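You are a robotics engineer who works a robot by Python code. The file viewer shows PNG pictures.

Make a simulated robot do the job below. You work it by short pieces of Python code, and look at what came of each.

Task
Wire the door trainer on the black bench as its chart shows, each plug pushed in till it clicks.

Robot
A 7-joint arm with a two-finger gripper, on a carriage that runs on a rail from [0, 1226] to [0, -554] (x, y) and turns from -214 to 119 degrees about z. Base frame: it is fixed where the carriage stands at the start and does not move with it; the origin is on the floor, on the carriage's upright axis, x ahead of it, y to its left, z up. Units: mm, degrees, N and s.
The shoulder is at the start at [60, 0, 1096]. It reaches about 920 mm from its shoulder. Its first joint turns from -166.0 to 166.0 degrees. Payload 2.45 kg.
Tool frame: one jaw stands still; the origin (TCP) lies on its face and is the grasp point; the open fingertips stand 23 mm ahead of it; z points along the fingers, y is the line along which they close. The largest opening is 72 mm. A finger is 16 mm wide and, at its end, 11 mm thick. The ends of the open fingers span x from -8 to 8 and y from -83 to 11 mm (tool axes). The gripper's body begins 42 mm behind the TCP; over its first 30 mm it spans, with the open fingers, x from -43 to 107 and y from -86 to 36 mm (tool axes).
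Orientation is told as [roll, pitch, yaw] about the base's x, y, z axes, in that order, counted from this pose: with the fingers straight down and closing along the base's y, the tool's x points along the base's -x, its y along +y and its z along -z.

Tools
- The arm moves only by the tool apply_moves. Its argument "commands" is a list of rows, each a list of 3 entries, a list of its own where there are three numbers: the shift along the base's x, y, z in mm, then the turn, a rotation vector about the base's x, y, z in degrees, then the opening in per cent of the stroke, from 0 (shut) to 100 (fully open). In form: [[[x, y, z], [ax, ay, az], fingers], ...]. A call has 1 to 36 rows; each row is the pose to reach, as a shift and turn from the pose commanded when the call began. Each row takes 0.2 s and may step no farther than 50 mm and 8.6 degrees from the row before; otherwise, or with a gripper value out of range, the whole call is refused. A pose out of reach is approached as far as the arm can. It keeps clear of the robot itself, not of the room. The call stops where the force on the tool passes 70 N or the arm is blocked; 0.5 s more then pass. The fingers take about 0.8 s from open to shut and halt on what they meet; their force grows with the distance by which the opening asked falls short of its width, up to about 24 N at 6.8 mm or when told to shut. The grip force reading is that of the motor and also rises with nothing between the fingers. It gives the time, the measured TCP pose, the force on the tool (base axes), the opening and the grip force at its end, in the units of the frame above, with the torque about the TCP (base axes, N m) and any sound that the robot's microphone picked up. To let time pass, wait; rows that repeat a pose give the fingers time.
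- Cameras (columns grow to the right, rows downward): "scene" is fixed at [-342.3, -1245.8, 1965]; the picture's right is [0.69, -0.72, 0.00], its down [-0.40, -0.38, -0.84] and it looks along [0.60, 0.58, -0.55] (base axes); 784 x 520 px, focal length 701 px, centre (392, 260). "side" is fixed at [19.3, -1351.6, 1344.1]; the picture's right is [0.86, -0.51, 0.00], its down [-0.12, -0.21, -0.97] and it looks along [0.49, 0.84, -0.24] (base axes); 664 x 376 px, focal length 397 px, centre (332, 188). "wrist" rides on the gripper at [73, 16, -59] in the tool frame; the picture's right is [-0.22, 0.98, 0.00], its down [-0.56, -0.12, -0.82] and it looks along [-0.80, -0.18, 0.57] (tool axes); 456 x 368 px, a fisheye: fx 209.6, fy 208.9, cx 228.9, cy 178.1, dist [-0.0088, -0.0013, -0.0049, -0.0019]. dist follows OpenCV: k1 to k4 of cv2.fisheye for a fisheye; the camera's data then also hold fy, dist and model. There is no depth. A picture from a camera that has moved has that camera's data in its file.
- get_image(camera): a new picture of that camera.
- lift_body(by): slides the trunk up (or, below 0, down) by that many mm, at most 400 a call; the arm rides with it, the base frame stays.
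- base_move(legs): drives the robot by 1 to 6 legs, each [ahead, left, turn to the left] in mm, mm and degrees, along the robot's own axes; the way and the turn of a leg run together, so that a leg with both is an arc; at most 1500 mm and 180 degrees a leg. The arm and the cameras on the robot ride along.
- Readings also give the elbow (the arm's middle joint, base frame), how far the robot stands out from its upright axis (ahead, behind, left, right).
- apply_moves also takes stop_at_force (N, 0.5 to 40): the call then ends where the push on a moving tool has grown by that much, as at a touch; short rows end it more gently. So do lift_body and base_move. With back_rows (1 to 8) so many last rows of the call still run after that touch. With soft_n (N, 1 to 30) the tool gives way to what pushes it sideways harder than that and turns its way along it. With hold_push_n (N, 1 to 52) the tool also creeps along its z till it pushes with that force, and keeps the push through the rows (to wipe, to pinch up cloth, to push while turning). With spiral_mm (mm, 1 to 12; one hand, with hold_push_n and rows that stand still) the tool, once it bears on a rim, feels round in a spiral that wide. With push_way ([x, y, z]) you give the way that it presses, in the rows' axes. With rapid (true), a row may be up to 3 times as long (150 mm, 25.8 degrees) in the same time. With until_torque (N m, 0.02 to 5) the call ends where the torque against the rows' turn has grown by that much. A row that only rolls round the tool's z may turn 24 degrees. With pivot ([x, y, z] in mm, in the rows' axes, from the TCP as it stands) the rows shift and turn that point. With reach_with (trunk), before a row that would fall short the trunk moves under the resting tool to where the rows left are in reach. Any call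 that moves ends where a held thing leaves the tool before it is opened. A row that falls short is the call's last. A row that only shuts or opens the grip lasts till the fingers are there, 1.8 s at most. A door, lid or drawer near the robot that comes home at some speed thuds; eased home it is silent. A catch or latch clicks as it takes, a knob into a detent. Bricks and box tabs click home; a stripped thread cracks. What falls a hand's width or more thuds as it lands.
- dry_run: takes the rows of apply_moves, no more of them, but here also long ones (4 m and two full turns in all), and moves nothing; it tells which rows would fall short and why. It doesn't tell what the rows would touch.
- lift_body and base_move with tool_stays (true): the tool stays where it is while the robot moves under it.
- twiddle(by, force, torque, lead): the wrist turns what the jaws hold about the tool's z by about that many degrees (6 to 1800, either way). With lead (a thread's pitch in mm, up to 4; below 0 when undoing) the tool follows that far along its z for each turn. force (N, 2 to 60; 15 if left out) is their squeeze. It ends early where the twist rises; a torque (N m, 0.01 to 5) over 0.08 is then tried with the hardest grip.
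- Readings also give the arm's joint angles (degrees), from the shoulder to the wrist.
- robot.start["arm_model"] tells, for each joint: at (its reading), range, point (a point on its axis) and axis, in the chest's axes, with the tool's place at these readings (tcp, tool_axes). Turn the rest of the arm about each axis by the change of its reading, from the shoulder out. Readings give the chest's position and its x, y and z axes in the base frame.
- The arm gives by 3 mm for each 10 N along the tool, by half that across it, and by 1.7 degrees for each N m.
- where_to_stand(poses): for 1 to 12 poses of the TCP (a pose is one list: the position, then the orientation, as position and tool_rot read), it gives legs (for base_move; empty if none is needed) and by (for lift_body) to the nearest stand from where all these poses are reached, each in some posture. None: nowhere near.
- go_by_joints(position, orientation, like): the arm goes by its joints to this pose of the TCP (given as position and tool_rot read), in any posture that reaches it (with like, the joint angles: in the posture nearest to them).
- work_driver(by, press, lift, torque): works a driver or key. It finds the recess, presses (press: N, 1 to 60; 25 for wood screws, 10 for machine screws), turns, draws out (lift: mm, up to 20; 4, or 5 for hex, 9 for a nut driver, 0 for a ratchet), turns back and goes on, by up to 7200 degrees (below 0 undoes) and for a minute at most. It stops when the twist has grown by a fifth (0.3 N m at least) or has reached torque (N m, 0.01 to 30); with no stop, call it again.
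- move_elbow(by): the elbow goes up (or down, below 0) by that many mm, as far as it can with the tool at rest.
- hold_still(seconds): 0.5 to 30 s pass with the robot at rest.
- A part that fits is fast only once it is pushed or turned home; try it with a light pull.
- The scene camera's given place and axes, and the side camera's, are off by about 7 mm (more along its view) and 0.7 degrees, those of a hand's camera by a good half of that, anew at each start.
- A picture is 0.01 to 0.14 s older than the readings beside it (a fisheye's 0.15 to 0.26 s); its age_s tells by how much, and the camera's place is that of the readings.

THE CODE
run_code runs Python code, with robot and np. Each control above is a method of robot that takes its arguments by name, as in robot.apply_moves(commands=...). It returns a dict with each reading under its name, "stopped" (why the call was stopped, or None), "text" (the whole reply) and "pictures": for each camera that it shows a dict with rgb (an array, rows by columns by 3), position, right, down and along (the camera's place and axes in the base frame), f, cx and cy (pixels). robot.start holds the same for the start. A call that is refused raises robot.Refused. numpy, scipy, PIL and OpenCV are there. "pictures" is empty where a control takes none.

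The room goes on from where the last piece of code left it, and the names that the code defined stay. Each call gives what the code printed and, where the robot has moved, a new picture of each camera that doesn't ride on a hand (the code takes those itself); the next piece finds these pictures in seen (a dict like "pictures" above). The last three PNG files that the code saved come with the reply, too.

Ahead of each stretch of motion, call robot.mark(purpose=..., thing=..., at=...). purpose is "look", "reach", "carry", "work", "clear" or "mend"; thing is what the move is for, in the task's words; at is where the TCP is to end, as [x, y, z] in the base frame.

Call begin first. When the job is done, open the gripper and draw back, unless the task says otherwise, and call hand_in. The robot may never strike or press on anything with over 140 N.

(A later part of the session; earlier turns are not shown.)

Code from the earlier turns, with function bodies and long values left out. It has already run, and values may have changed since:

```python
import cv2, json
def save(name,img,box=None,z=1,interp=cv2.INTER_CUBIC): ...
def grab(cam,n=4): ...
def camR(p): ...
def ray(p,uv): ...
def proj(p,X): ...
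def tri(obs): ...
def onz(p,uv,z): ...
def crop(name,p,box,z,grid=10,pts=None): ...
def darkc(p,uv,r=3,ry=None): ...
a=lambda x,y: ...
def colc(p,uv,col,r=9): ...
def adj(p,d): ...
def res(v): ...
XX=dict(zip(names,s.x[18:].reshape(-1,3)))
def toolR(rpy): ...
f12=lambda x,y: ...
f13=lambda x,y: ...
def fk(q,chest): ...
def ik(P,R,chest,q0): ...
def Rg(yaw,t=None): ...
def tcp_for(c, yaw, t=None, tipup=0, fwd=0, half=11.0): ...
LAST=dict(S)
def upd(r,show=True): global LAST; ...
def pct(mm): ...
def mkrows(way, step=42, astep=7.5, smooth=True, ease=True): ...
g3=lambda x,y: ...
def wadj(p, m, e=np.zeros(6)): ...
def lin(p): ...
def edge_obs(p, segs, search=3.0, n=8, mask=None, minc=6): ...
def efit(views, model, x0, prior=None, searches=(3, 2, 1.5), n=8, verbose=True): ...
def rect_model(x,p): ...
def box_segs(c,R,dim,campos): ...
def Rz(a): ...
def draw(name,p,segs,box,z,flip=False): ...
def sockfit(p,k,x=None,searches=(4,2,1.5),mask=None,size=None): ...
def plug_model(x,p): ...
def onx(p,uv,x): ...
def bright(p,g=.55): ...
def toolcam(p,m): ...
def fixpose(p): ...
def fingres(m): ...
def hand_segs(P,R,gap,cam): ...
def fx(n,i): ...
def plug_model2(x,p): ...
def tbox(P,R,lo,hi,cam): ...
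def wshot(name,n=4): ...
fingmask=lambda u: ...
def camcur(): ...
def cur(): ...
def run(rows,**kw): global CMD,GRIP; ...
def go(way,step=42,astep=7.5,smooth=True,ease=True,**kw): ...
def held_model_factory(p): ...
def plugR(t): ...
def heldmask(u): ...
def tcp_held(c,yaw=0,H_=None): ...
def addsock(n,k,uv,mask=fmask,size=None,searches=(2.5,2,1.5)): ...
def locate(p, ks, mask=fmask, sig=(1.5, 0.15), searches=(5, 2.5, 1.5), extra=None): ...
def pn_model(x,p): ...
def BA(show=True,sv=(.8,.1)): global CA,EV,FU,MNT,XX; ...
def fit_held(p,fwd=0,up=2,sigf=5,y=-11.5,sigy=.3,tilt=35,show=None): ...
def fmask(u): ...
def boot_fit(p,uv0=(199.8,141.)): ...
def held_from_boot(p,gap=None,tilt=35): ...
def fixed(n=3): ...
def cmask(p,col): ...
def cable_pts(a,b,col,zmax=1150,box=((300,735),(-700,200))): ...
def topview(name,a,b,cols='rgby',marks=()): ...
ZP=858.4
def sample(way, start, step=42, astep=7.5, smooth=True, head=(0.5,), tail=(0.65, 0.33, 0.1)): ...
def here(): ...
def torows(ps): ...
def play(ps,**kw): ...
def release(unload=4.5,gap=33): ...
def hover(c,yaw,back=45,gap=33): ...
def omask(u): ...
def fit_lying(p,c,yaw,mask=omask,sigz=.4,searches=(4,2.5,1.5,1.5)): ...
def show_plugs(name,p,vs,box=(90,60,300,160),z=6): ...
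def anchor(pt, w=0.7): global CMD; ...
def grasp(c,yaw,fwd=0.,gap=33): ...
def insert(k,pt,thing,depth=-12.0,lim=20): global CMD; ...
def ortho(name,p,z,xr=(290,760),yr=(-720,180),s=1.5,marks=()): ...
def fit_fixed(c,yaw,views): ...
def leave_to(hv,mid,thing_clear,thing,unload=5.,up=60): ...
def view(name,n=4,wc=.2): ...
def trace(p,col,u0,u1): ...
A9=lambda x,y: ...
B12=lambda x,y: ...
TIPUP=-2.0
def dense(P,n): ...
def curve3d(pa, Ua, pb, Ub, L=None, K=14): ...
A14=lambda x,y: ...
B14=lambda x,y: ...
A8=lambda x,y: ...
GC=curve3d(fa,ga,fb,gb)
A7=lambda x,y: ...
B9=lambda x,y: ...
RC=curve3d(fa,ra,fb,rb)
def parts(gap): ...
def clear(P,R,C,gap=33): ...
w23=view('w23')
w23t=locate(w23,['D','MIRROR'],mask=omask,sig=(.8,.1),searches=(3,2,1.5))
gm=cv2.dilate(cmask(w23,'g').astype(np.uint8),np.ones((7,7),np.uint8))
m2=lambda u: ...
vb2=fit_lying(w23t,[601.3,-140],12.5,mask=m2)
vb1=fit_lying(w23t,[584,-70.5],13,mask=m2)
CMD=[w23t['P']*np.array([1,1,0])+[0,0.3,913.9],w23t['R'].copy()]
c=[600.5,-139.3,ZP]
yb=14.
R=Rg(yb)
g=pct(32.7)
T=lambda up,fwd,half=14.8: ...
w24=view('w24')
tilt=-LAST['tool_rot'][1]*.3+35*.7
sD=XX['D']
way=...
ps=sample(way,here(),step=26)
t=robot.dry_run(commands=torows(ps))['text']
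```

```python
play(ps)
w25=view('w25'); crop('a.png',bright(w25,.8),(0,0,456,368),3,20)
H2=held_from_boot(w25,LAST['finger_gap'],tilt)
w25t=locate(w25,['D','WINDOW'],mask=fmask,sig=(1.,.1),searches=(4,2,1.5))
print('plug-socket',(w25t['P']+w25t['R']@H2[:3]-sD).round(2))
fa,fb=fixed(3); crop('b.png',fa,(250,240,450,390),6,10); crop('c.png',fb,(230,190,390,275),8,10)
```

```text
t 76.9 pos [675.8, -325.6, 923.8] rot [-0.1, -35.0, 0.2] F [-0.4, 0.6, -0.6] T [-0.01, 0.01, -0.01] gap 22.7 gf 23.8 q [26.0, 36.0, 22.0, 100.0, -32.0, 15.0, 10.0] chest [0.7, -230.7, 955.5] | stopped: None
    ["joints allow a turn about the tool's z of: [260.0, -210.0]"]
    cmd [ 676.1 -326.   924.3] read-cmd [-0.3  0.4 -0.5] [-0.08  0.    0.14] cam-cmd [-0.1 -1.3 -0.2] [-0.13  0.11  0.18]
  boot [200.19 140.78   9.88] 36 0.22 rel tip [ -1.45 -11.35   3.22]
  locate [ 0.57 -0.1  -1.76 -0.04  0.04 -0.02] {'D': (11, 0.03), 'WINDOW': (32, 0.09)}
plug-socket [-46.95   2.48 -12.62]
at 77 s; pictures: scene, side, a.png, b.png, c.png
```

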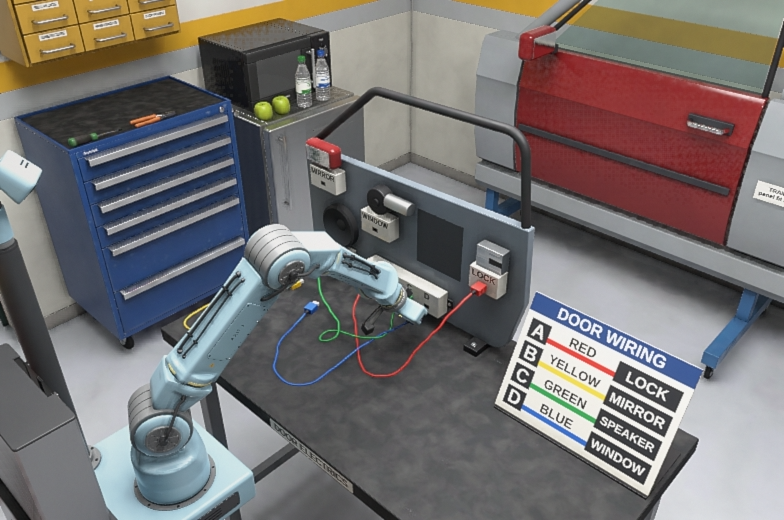

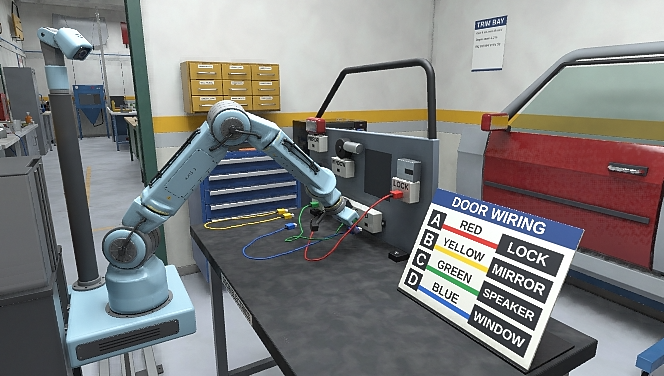

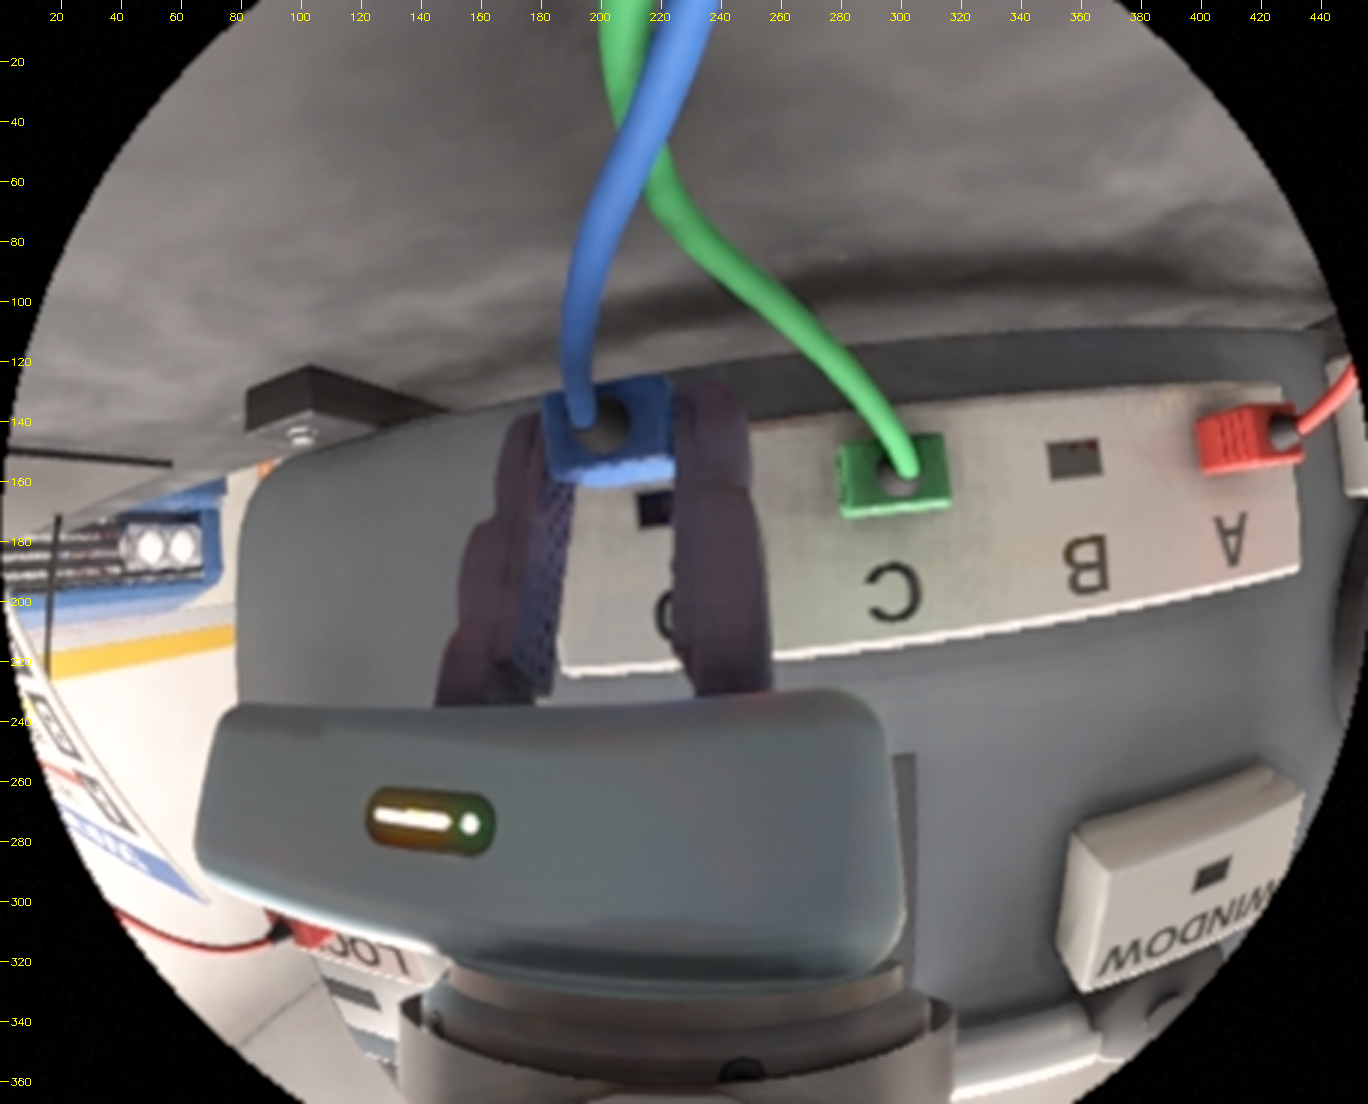

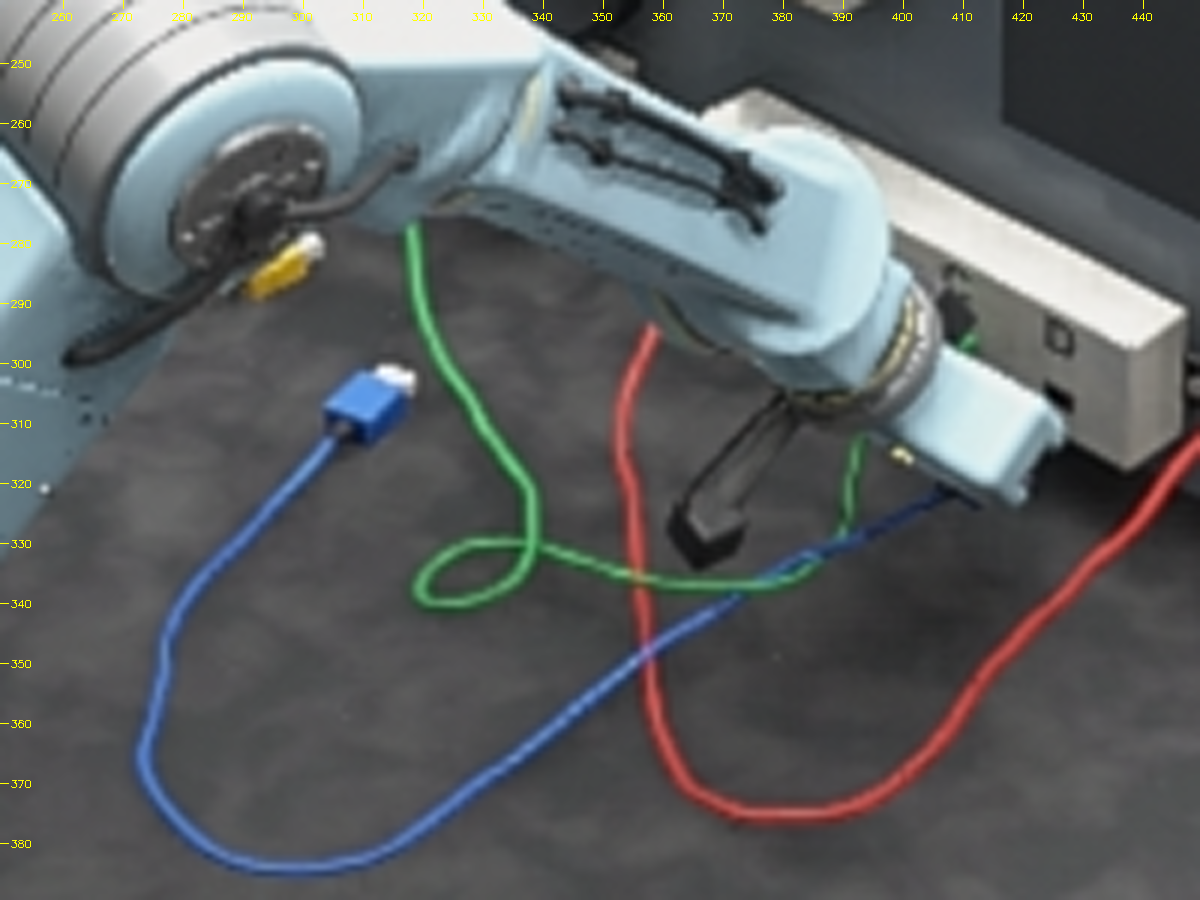

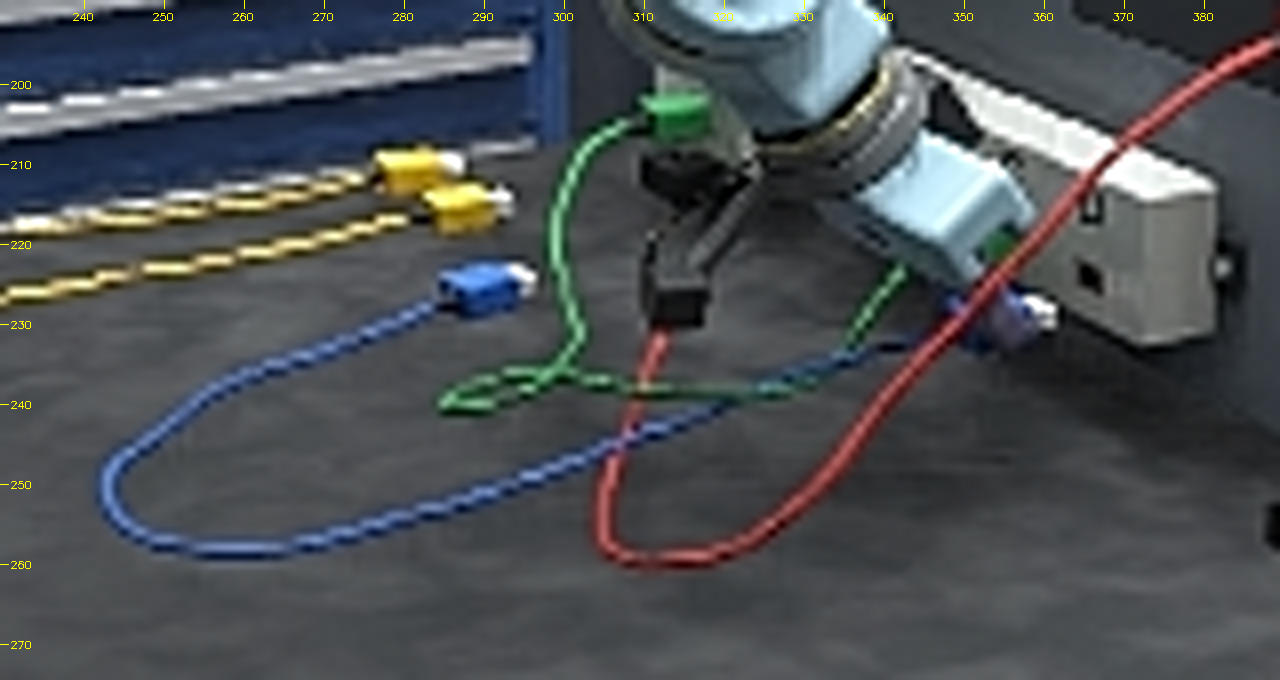

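```python
w25t=locate(w25,['D','B','WINDOW'],mask=fmask,sig=(1.,.1),searches=(4,2,1.5))
H=H2.copy(); Hb=fit_held(w25t,fwd=-1.4,up=3.2,sigf=.3,y=-11.5,sigy=.5)
print('plug-socket',(w25t['P']+w25t['R']@H[:3]-sD).round(2))
r=insert('D',w25t,'blue plug into socket D',depth=-12.5)
w26=view('w26',wc=0); H2=held_from_boot(w26,LAST['finger_gap'],H[3])
w26t=locate(w26,['B','WINDOW'],mask=fmask,sig=(1.,.1),searches=(4,2,1.5))
print('plug-socket',(w26t['P']+w26t['R']@H[:3]-sD).round(2))
crop('a.png',bright(w26,.8),(120,40,400,240),5,10)
fa,fb=fixed(3); crop('b.png',fa,(250,240,450,390),6,10); crop('c.png',fb,(230,190,390,275),8,10)
```

```text
locate [ 0.07  0.08 -1.5  -0.02  0.19 -0.03] {'D': (12, 0.11), 'B': (32, 0.09), 'WINDOW': (32, 0.1)}
  n 55 med res px 0.2
  held [ -0.9  -10.72  19.41  35.    30.    23.99  15.9 ] rel tip (fwd,y,up) [ -1.32 -10.72   3.45]
plug-socket [-47.52   2.64 -12.69]
t 80.1 pos [706.8, -329.7, 936.5] rot [0.4, -34.6, -0.4] F [-9.3, 0.6, -2.1] T [0.05, 0.23, -0.12] gap 22.7 gf 23.4 q [26.0, 39.0, 25.0, 91.0, -33.0, 22.0, 6.0] chest [0.3, -230.7, 955.5] | stopped: None
    ["joints allow a turn about the tool's z of: [250.0, -200.0]", 'heard: snap']
    cmd [ 711.  -328.7  934.7] read-cmd [-4.2 -1.   1.8] [ 0.33  0.4  -0.17] cam-cmd [-4.3  0.1  0.9] [ 0.32  0.48 -0.1 ]
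  boot [200.08 140.6    9.93] 36 0.15 rel tip [ -1.61 -11.35   3.15]
  locate [-0.24  0.51 -0.82  0.09  0.09 -0.01] {'B': (32, 0.07), 'WINDOW': (31, 0.27)}
plug-socket [-17.14   0.4    0.05]
at 80 s; pictures: scene, side, a.png, b.png, c.png
```

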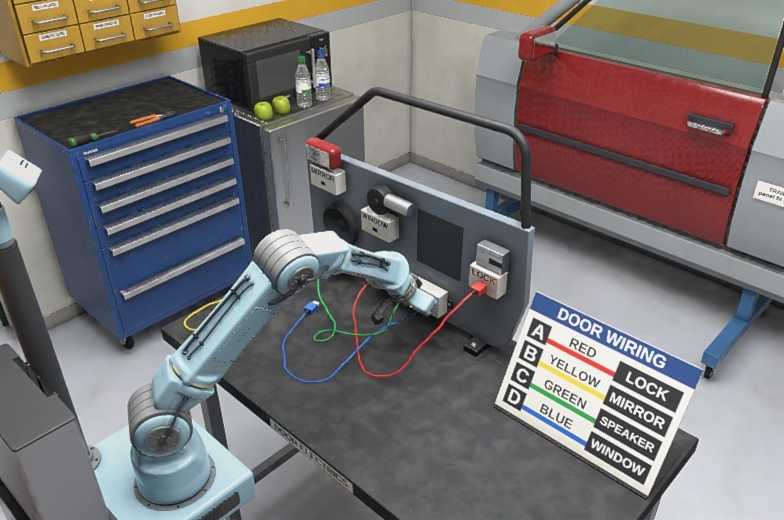

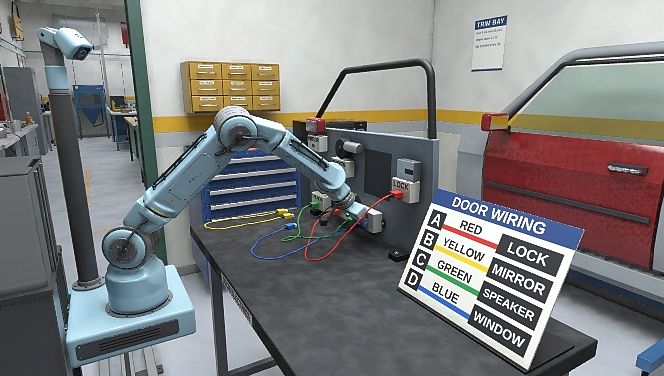

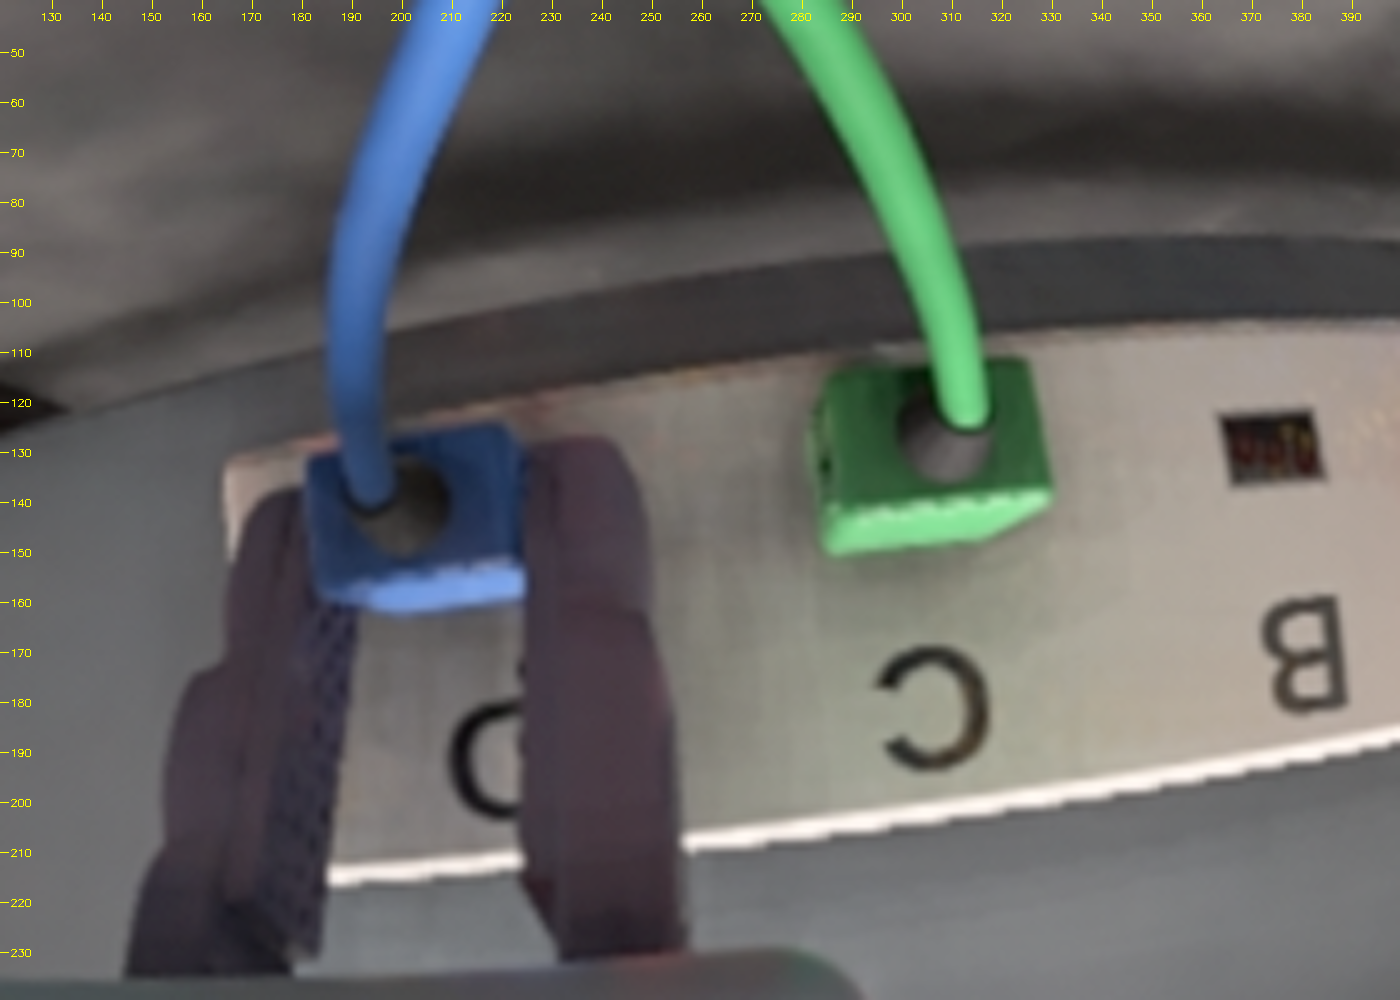

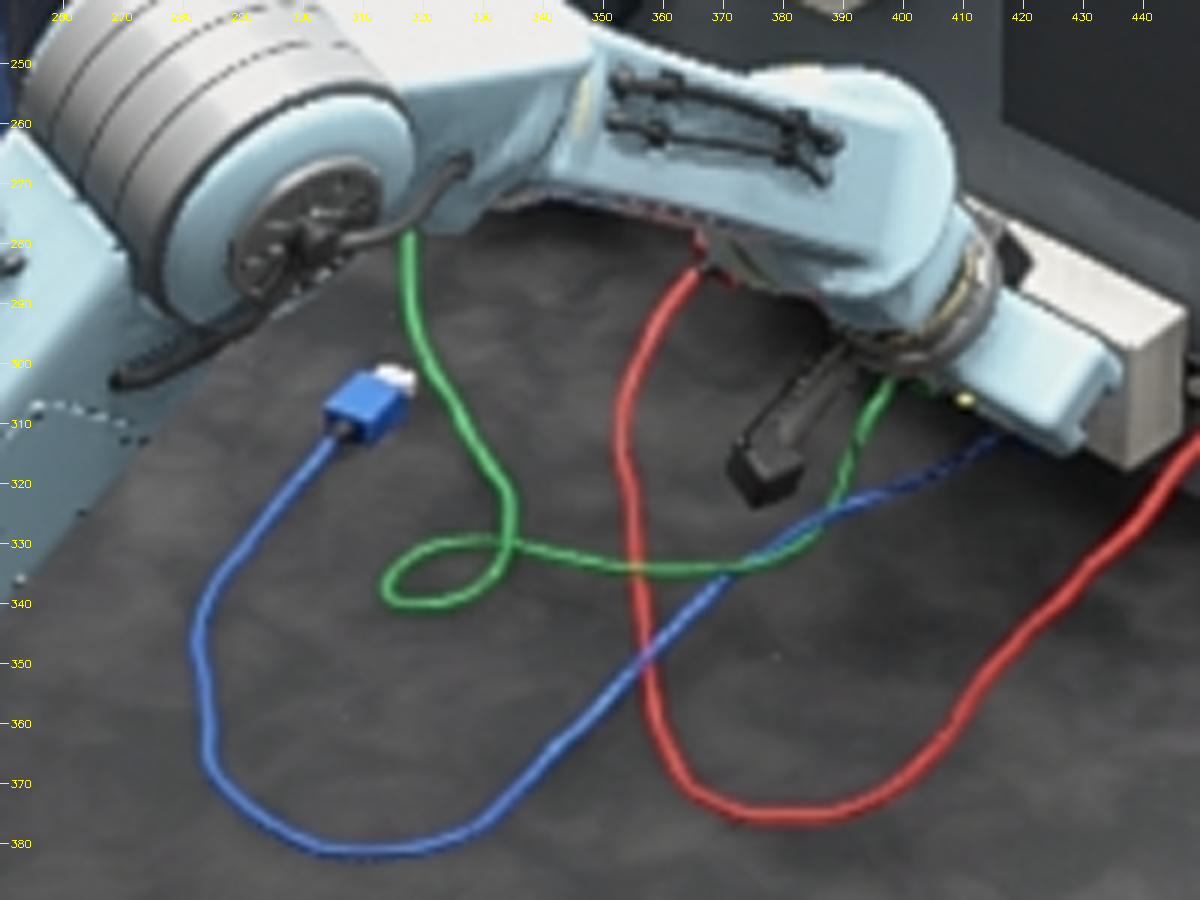

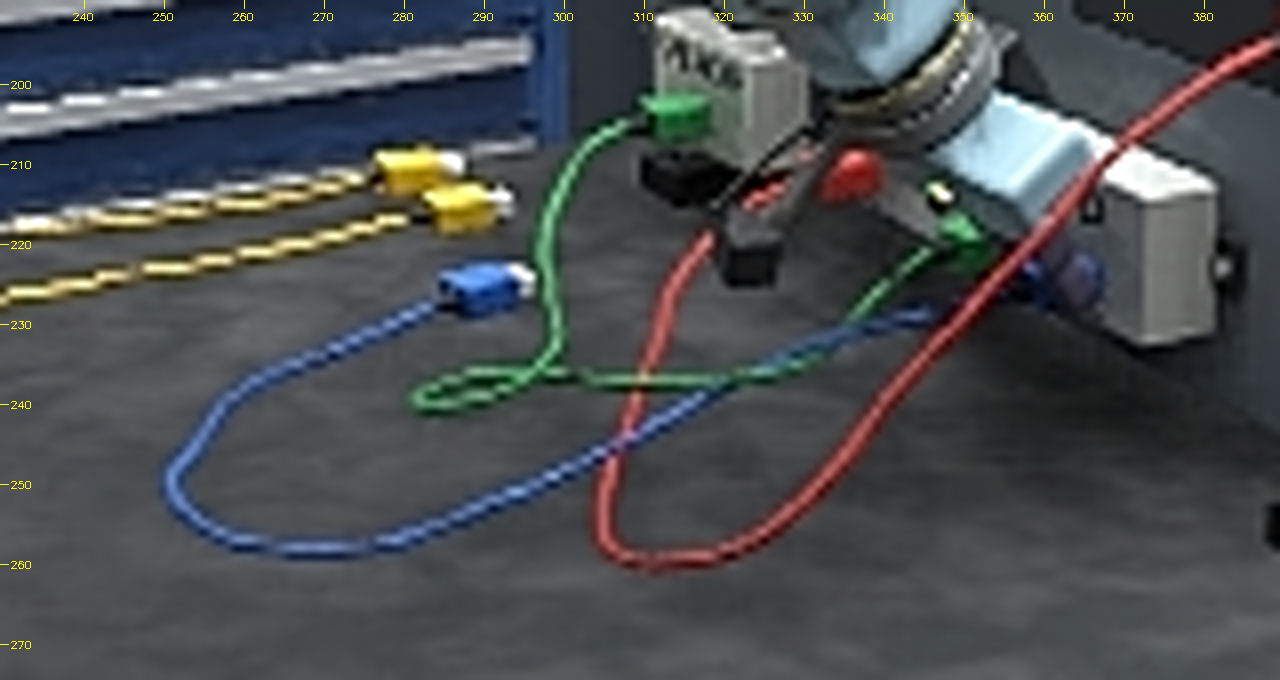

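```python
leave_to(hover([627,48.7],-3),[([650,-250,1005],0),([615,-30,1000],-2)],'blue plug in socket D','yellow plug for socket B',unload=4.2)
w27=view('w27')
w27t=locate(w27,['MIRROR','B'],mask=omask,sig=(.8,.1),searches=(3,2,1.5))
vy2=fit_lying(w27t,[627,48.7],-3); vy1=fit_lying(w27t,[632.5,118.4],-3.5)
print(w27t['P'],CMD[0],w27['P'])
show_plugs('b.png',w27t,[vy2,vy1],(150,60,350,140),7)
crop('a.png',bright(w27,.8),(0,0,456,368),3,20)
```

```text
19 every row is in reach
t 80.8 pos [706.0, -328.1, 938.8] rot [0.0, -35.0, 0.0] F [-0.7, 0.6, 0.2] T [0.03, 0.02, -0.01] gap 32.9 gf 0.0 q [26.0, 39.0, 24.0, 92.0, -33.0, 22.0, 7.0] chest [0.7, -230.6, 955.5] | stopped: None
    ["joints allow a turn about the tool's z of: [250.0, -200.0]"]
    cmd [ 706.8 -328.7  934.7] read-cmd [-0.8  0.6  4.1] [ 0.  0. -0.] cam-cmd [ 0.7 -0.1  2.5] [-0.12  0.02 -0.08]
t 84.4 pos [588.6, 65.2, 913.7] rot [0.1, -35.2, -3.1] F [-0.5, -0.2, -0.3] T [-0.02, 0.01, 0.01] gap 32.9 gf 0.1 q [-37.0, 35.0, -2.0, 100.0, -60.0, 29.0, 76.0] chest [0.8, -230.7, 955.6] | stopped: None
    ["joints allow a turn about the tool's z of: [210.0, -250.0]"]
    cmd [588.8  65.2 912.1] read-cmd [-0.2 -0.   1.6] [ 0.07 -0.2  -0.04] cam-cmd [0.1 1.6 0.9] [ 0.12 -0.16  0.01]
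  locate [-0.34 -0.24 -0.57  0.04  0.04 -0.04] {'B': (31, 0.46)}
  n 79 med res px 0.19
  lying [625.32  46.67 858.42  -5.92  30.03  23.05  16.03]
  n 73 med res px 0.19
  lying [630.21 115.8  858.39  -4.69  29.98  22.48  16.05]
[588.40257622  65.55497722 912.46090049] [588.80429298  65.21898857 912.10701347] [588.76400214  65.86803404 913.11667438]
at 84 s; pictures: scene, side, b.png, a.png
```

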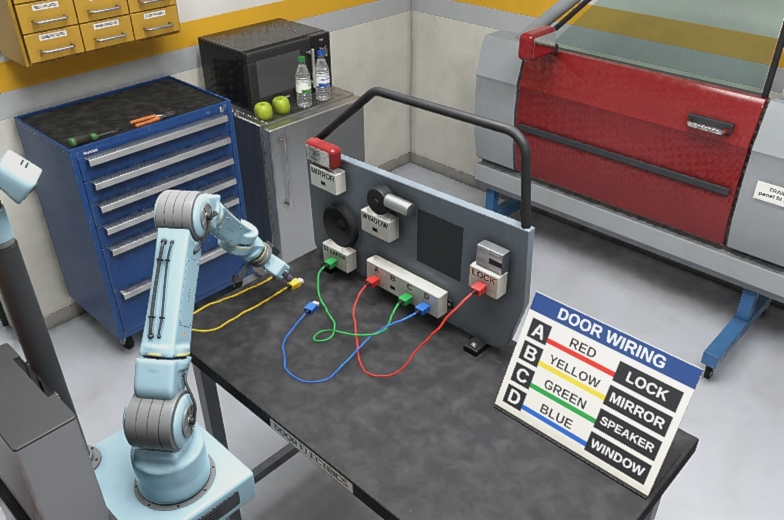

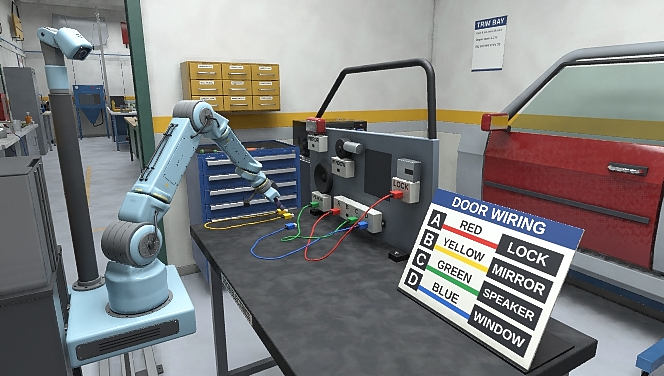

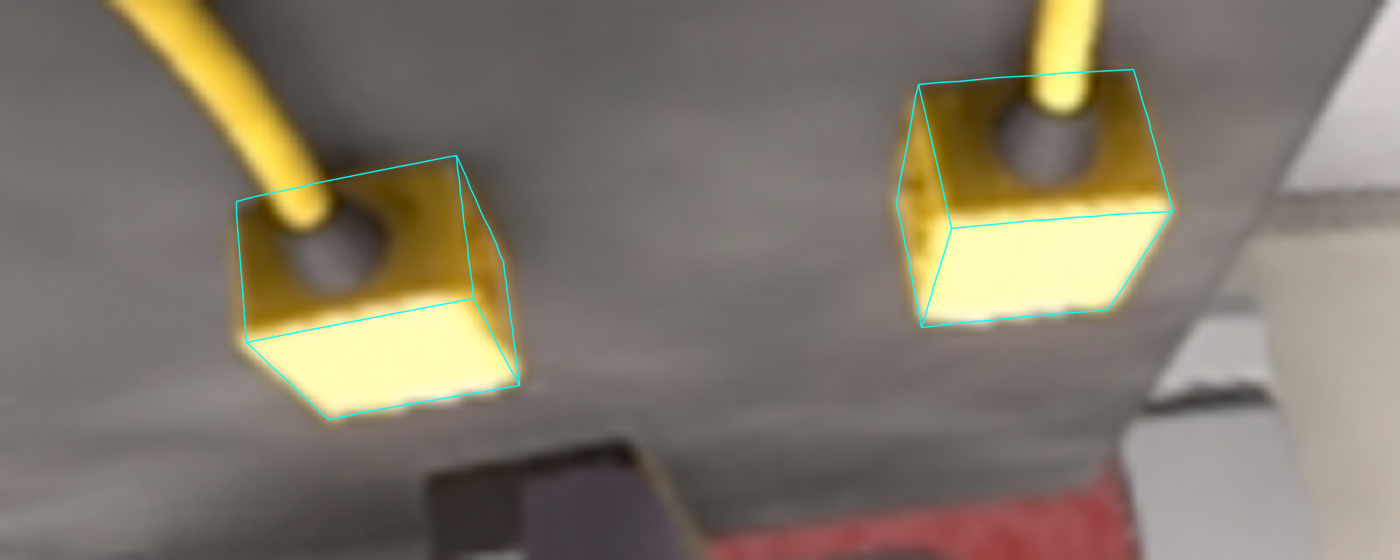

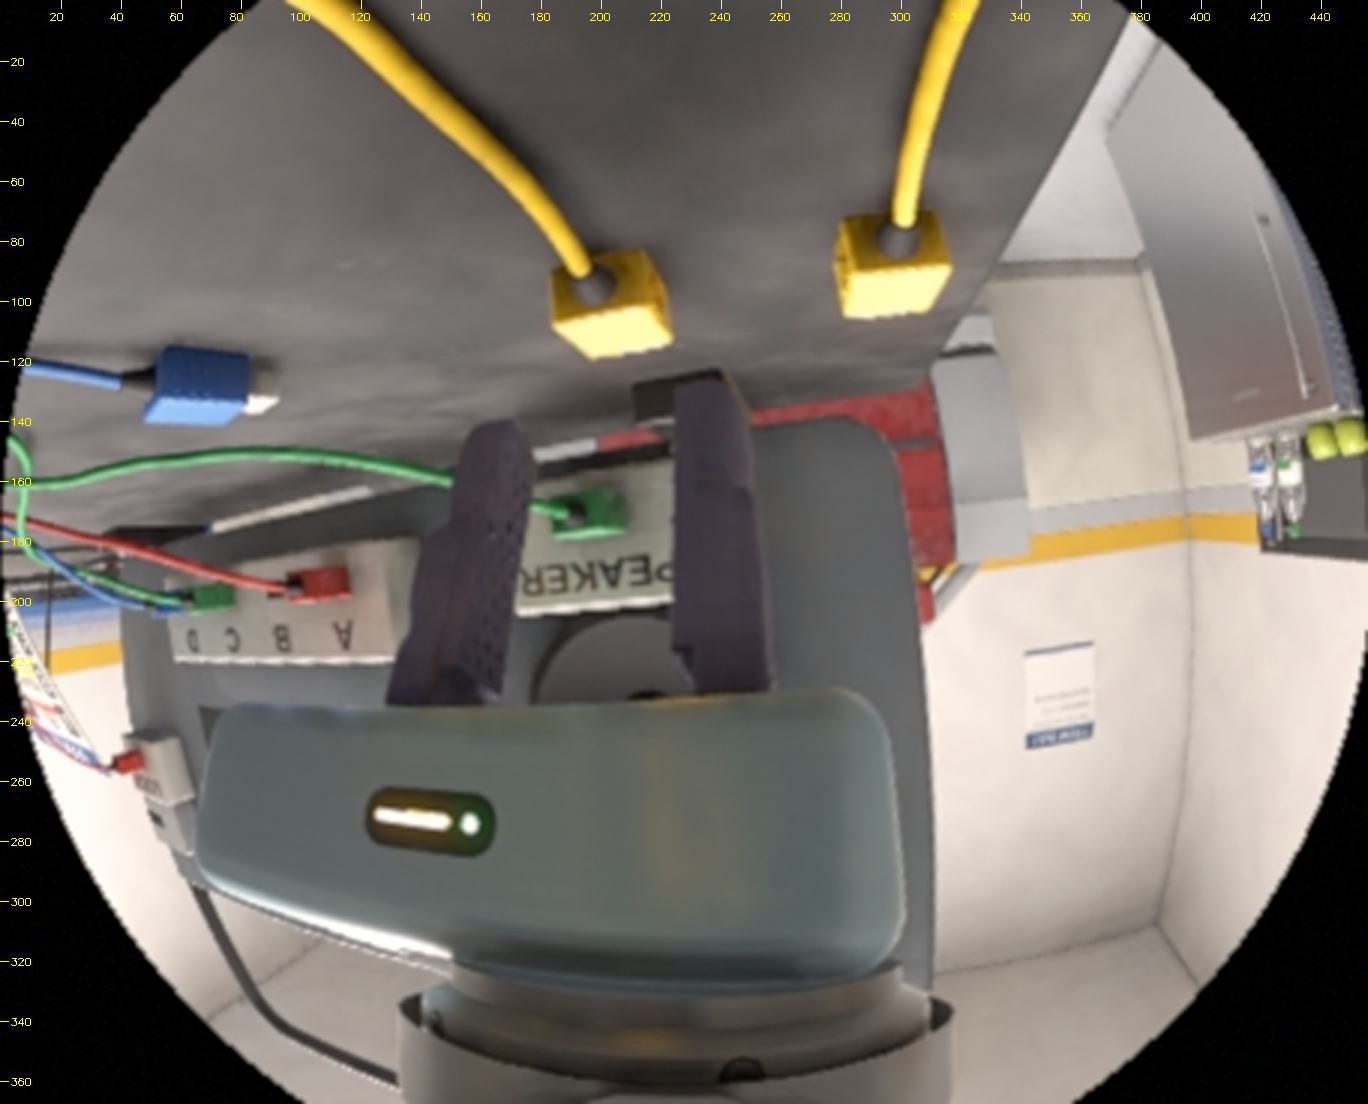

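```python
CMD=[np.array([588.6,65.7,912.8]),w27['R'].copy()]
grasp([625.8,46.8],-5.)
w28=view('w28'); tilt=-LAST['tool_rot'][1]*.3+35*.7; H=held_from_boot(w28,LAST['finger_gap'],tilt)
crop('b.png',bright(w28,.8),(150,105,260,190),10,10)
if 21.5<LAST['finger_gap']<24.5 and np.linalg.norm(LAST['contact_force'])<8 and abs(H[2]-20)<7:
    sB=XX['B']; robot.mark(purpose='carry',thing='yellow plug to socket B',at=tcp_held(sB+[-17,0,0])[0].round(0).tolist())
    way=[(*tcp_held([600,48,915],-5),0),(*tcp_held([535,-40,950],-10),0),(*tcp_held([535,-185,960],-10),0),(*tcp_held([625,-225,945],-3),0),(*tcp_held(sB+[-62,0,-3]),0),(*tcp_held(sB+[-46,3,-11]),0)]
    ps=sample(way,here(),step=30); ps.append(ps[-1]); t=robot.dry_run(commands=torows(ps))['text']; print(len(ps),t)
    print([ (i,clear(p,R_,RC,23)) for i,(p,R_,_) in enumerate(ps) if clear(p,R_,RC,23)])
    assert t.startswith('every row')
    play(ps)
    w29=view('w29'); crop('a.png',bright(w29,.8),(0,0,456,368),3,20)
    H2=held_from_boot(w29,LAST['finger_gap'],tilt)
    w29t=locate(w29,['B'],mask=fmask,sig=(1.,.1),searches=(4,2,1.5))
    print('plug-socket',(w29t['P']+w29t['R']@H2[:3]-sB).round(2))
    fa,fb=fixed(3); crop('c.png',fb,(210,190,390,275),7,10)
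```

```text
t 86.1 pos [612.9, 60.8, 874.8] rot [0.1, -35.1, -5.0] F [1.3, 0.4, -0.3] T [-0.01, -0.02, -0.01] gap 22.9 gf 23.8 q [-36.0, 41.0, -4.0, 97.0, -61.0, 26.0, 80.0] chest [0.7, -230.6, 955.5] | stopped: None
    ["joints allow a turn about the tool's z of: [200.0, -260.0]"]
    cmd [613.7  59.9 875.2] read-cmd [-0.8  0.9 -0.4] [ 0.07 -0.11  0.06] cam-cmd [-1.   1.3  0.1] [ 0.07 -0.09  0.2 ]
  boot [199.21 138.96   9.83] 36 0.11 rel tip [ -2.56 -11.45   2.38]
19 every row is in reach
[(16, {'fixed2': 16}), (17, {'fixed2': 16}), (18, {'fixed2': 16})]
t 90.3 pos [677.4, -210.7, 925.7] rot [0.2, -35.1, 0.2] F [0.3, 0.4, -0.5] T [-0.02, 0.04, -0.03] gap 22.9 gf 24.2 q [8.0, 34.0, 14.0, 101.0, -43.0, 16.0, 33.0] chest [0.7, -230.6, 955.3] | stopped: None
    ["joints allow a turn about the tool's z of: [240.0, -220.0]"]
    cmd [ 678.5 -209.6  924.6] read-cmd [-1.1 -1.1  1.1] [ 0.16 -0.07  0.31] cam-cmd [-0.2  0.4 -1.1] [0.18 0.07 0.35]
  boot [199.46 138.71   9.95] 36 0.14 rel tip [ -2.05 -11.45   2.16]
  locate [ 0.01  0.05 -0.08 -0.    0.    0.  ] {'B': (11, 0.07)}
plug-socket [-45.96   2.84 -11.38]
at 90 s; pictures: scene, side, b.png, a.png, c.png
```

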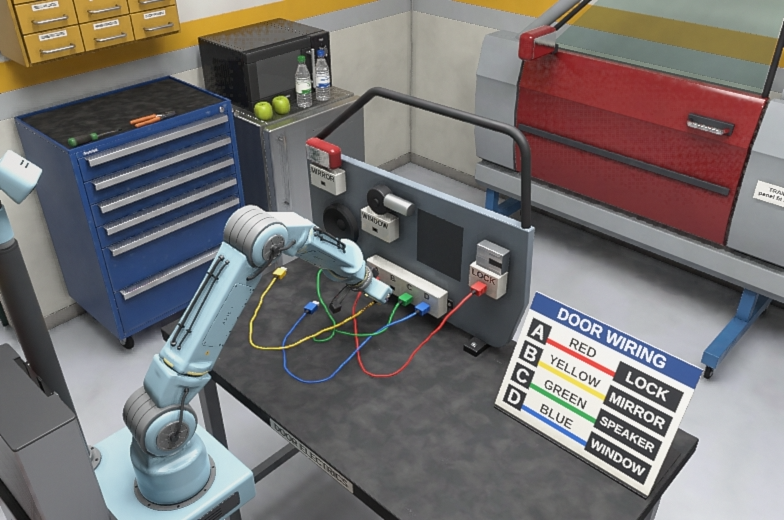

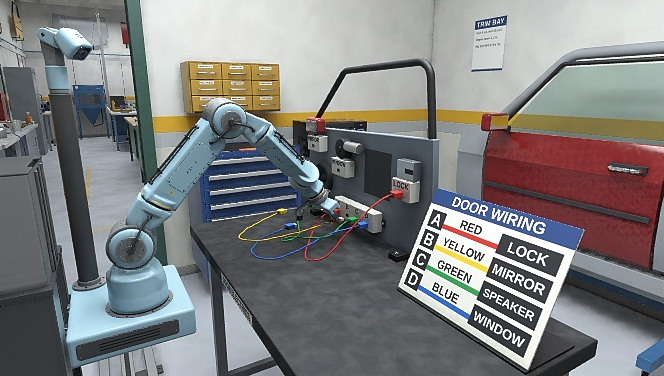

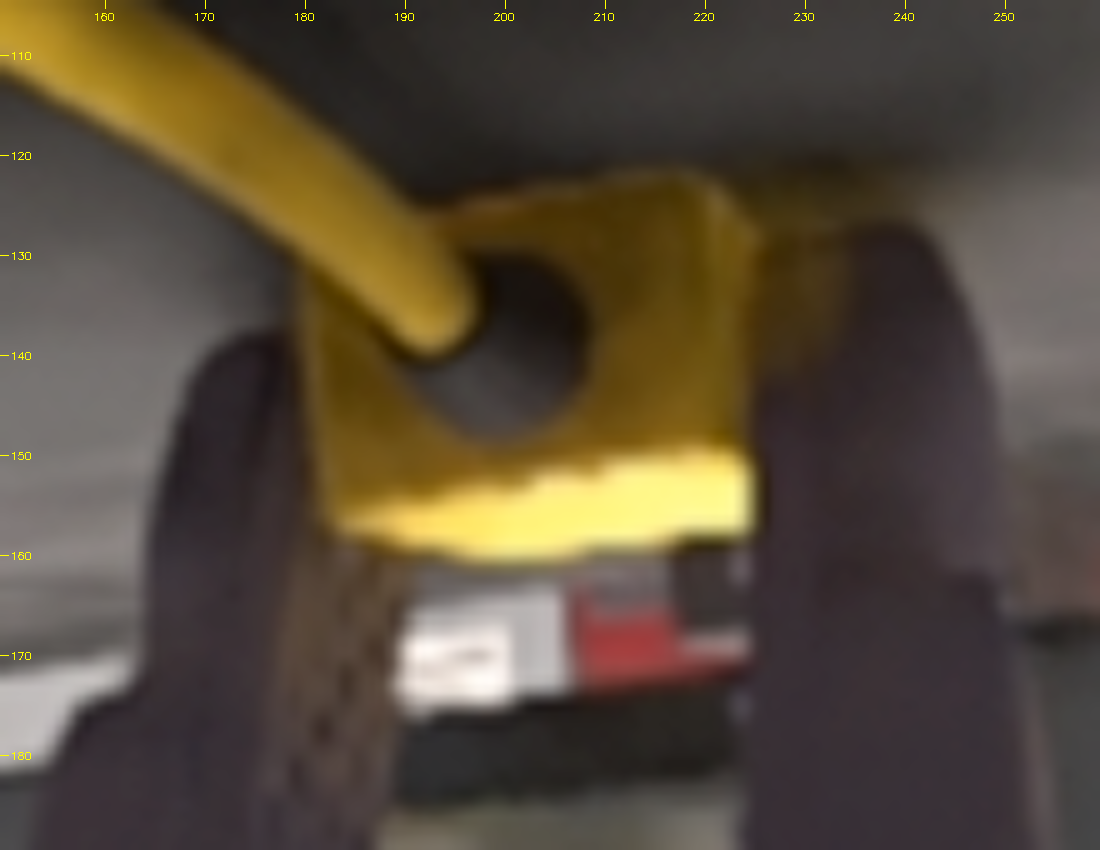

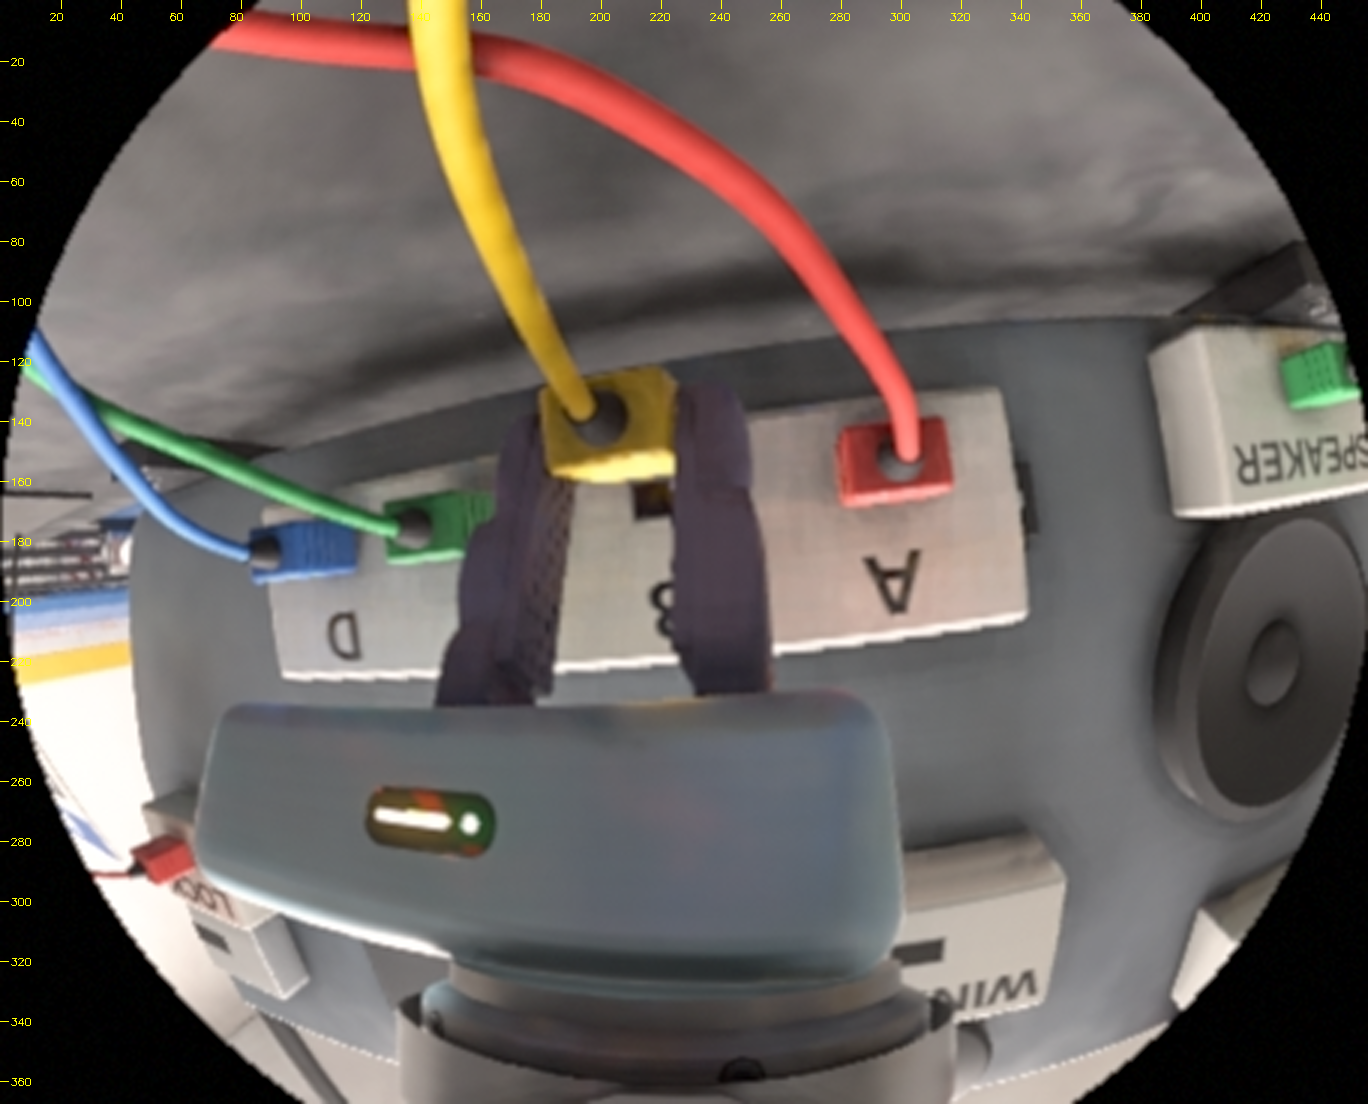

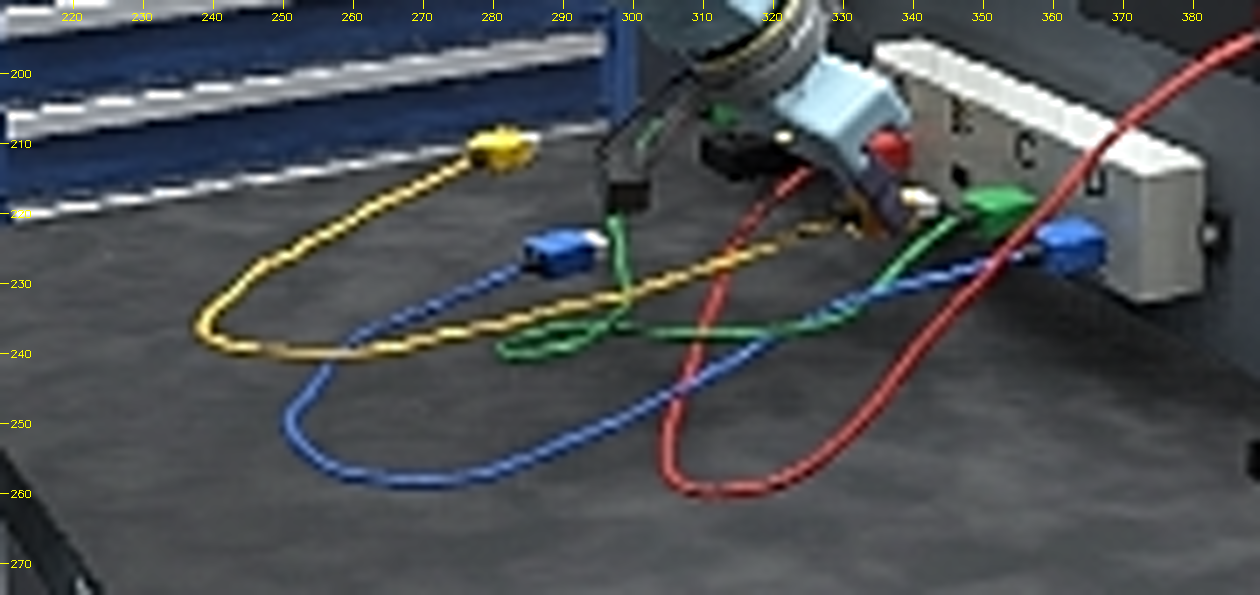

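```python
H=H2.copy()
draw('c.png',w29t,rect_model(np.r_[XX['B'],17.4,10.35],None)[0],(190,148,250,188),14)
r=insert('B',w29t,'yellow plug into socket B',depth=-12.3)
w30=view('w30',wc=0); H2=held_from_boot(w30,LAST['finger_gap'],H[3])
print('plug-socket by readings',(w30['P']+w30['R']@H[:3]-sB).round(2))
crop('a.png',bright(w30,.8),(60,60,360,240),4,20)
fa,fb=fixed(3); crop('b.png',fa,(235,250,435,390),6,10)
```

```text
t 93.5 pos [707.5, -212.5, 937.9] rot [-0.3, -34.6, -0.3] F [-14.5, 0.0, -0.8] T [-0.04, 0.21, -0.25] gap 22.9 gf 23.3 q [10.0, 37.0, 18.0, 93.0, -43.0, 23.0, 28.0] chest [-1.1, -231.5, 955.0] | stopped: None
    ["joints allow a turn about the tool's z of: [240.0, -210.0]", 'heard: snap']
    cmd [ 711.7 -212.3  935.8] read-cmd [-4.2 -0.2  2.1] [-0.25  0.43 -0.47] cam-cmd [-3.5 -0.6  2.2] [-0.18  0.43 -0.55]
  boot [199.39 138.62   9.92] 36 0.12 rel tip [ -2.15 -11.45   2.12]
plug-socket by readings [-16.37  -0.25   2.05]
at 94 s; pictures: scene, side, c.png, a.png, b.png
```

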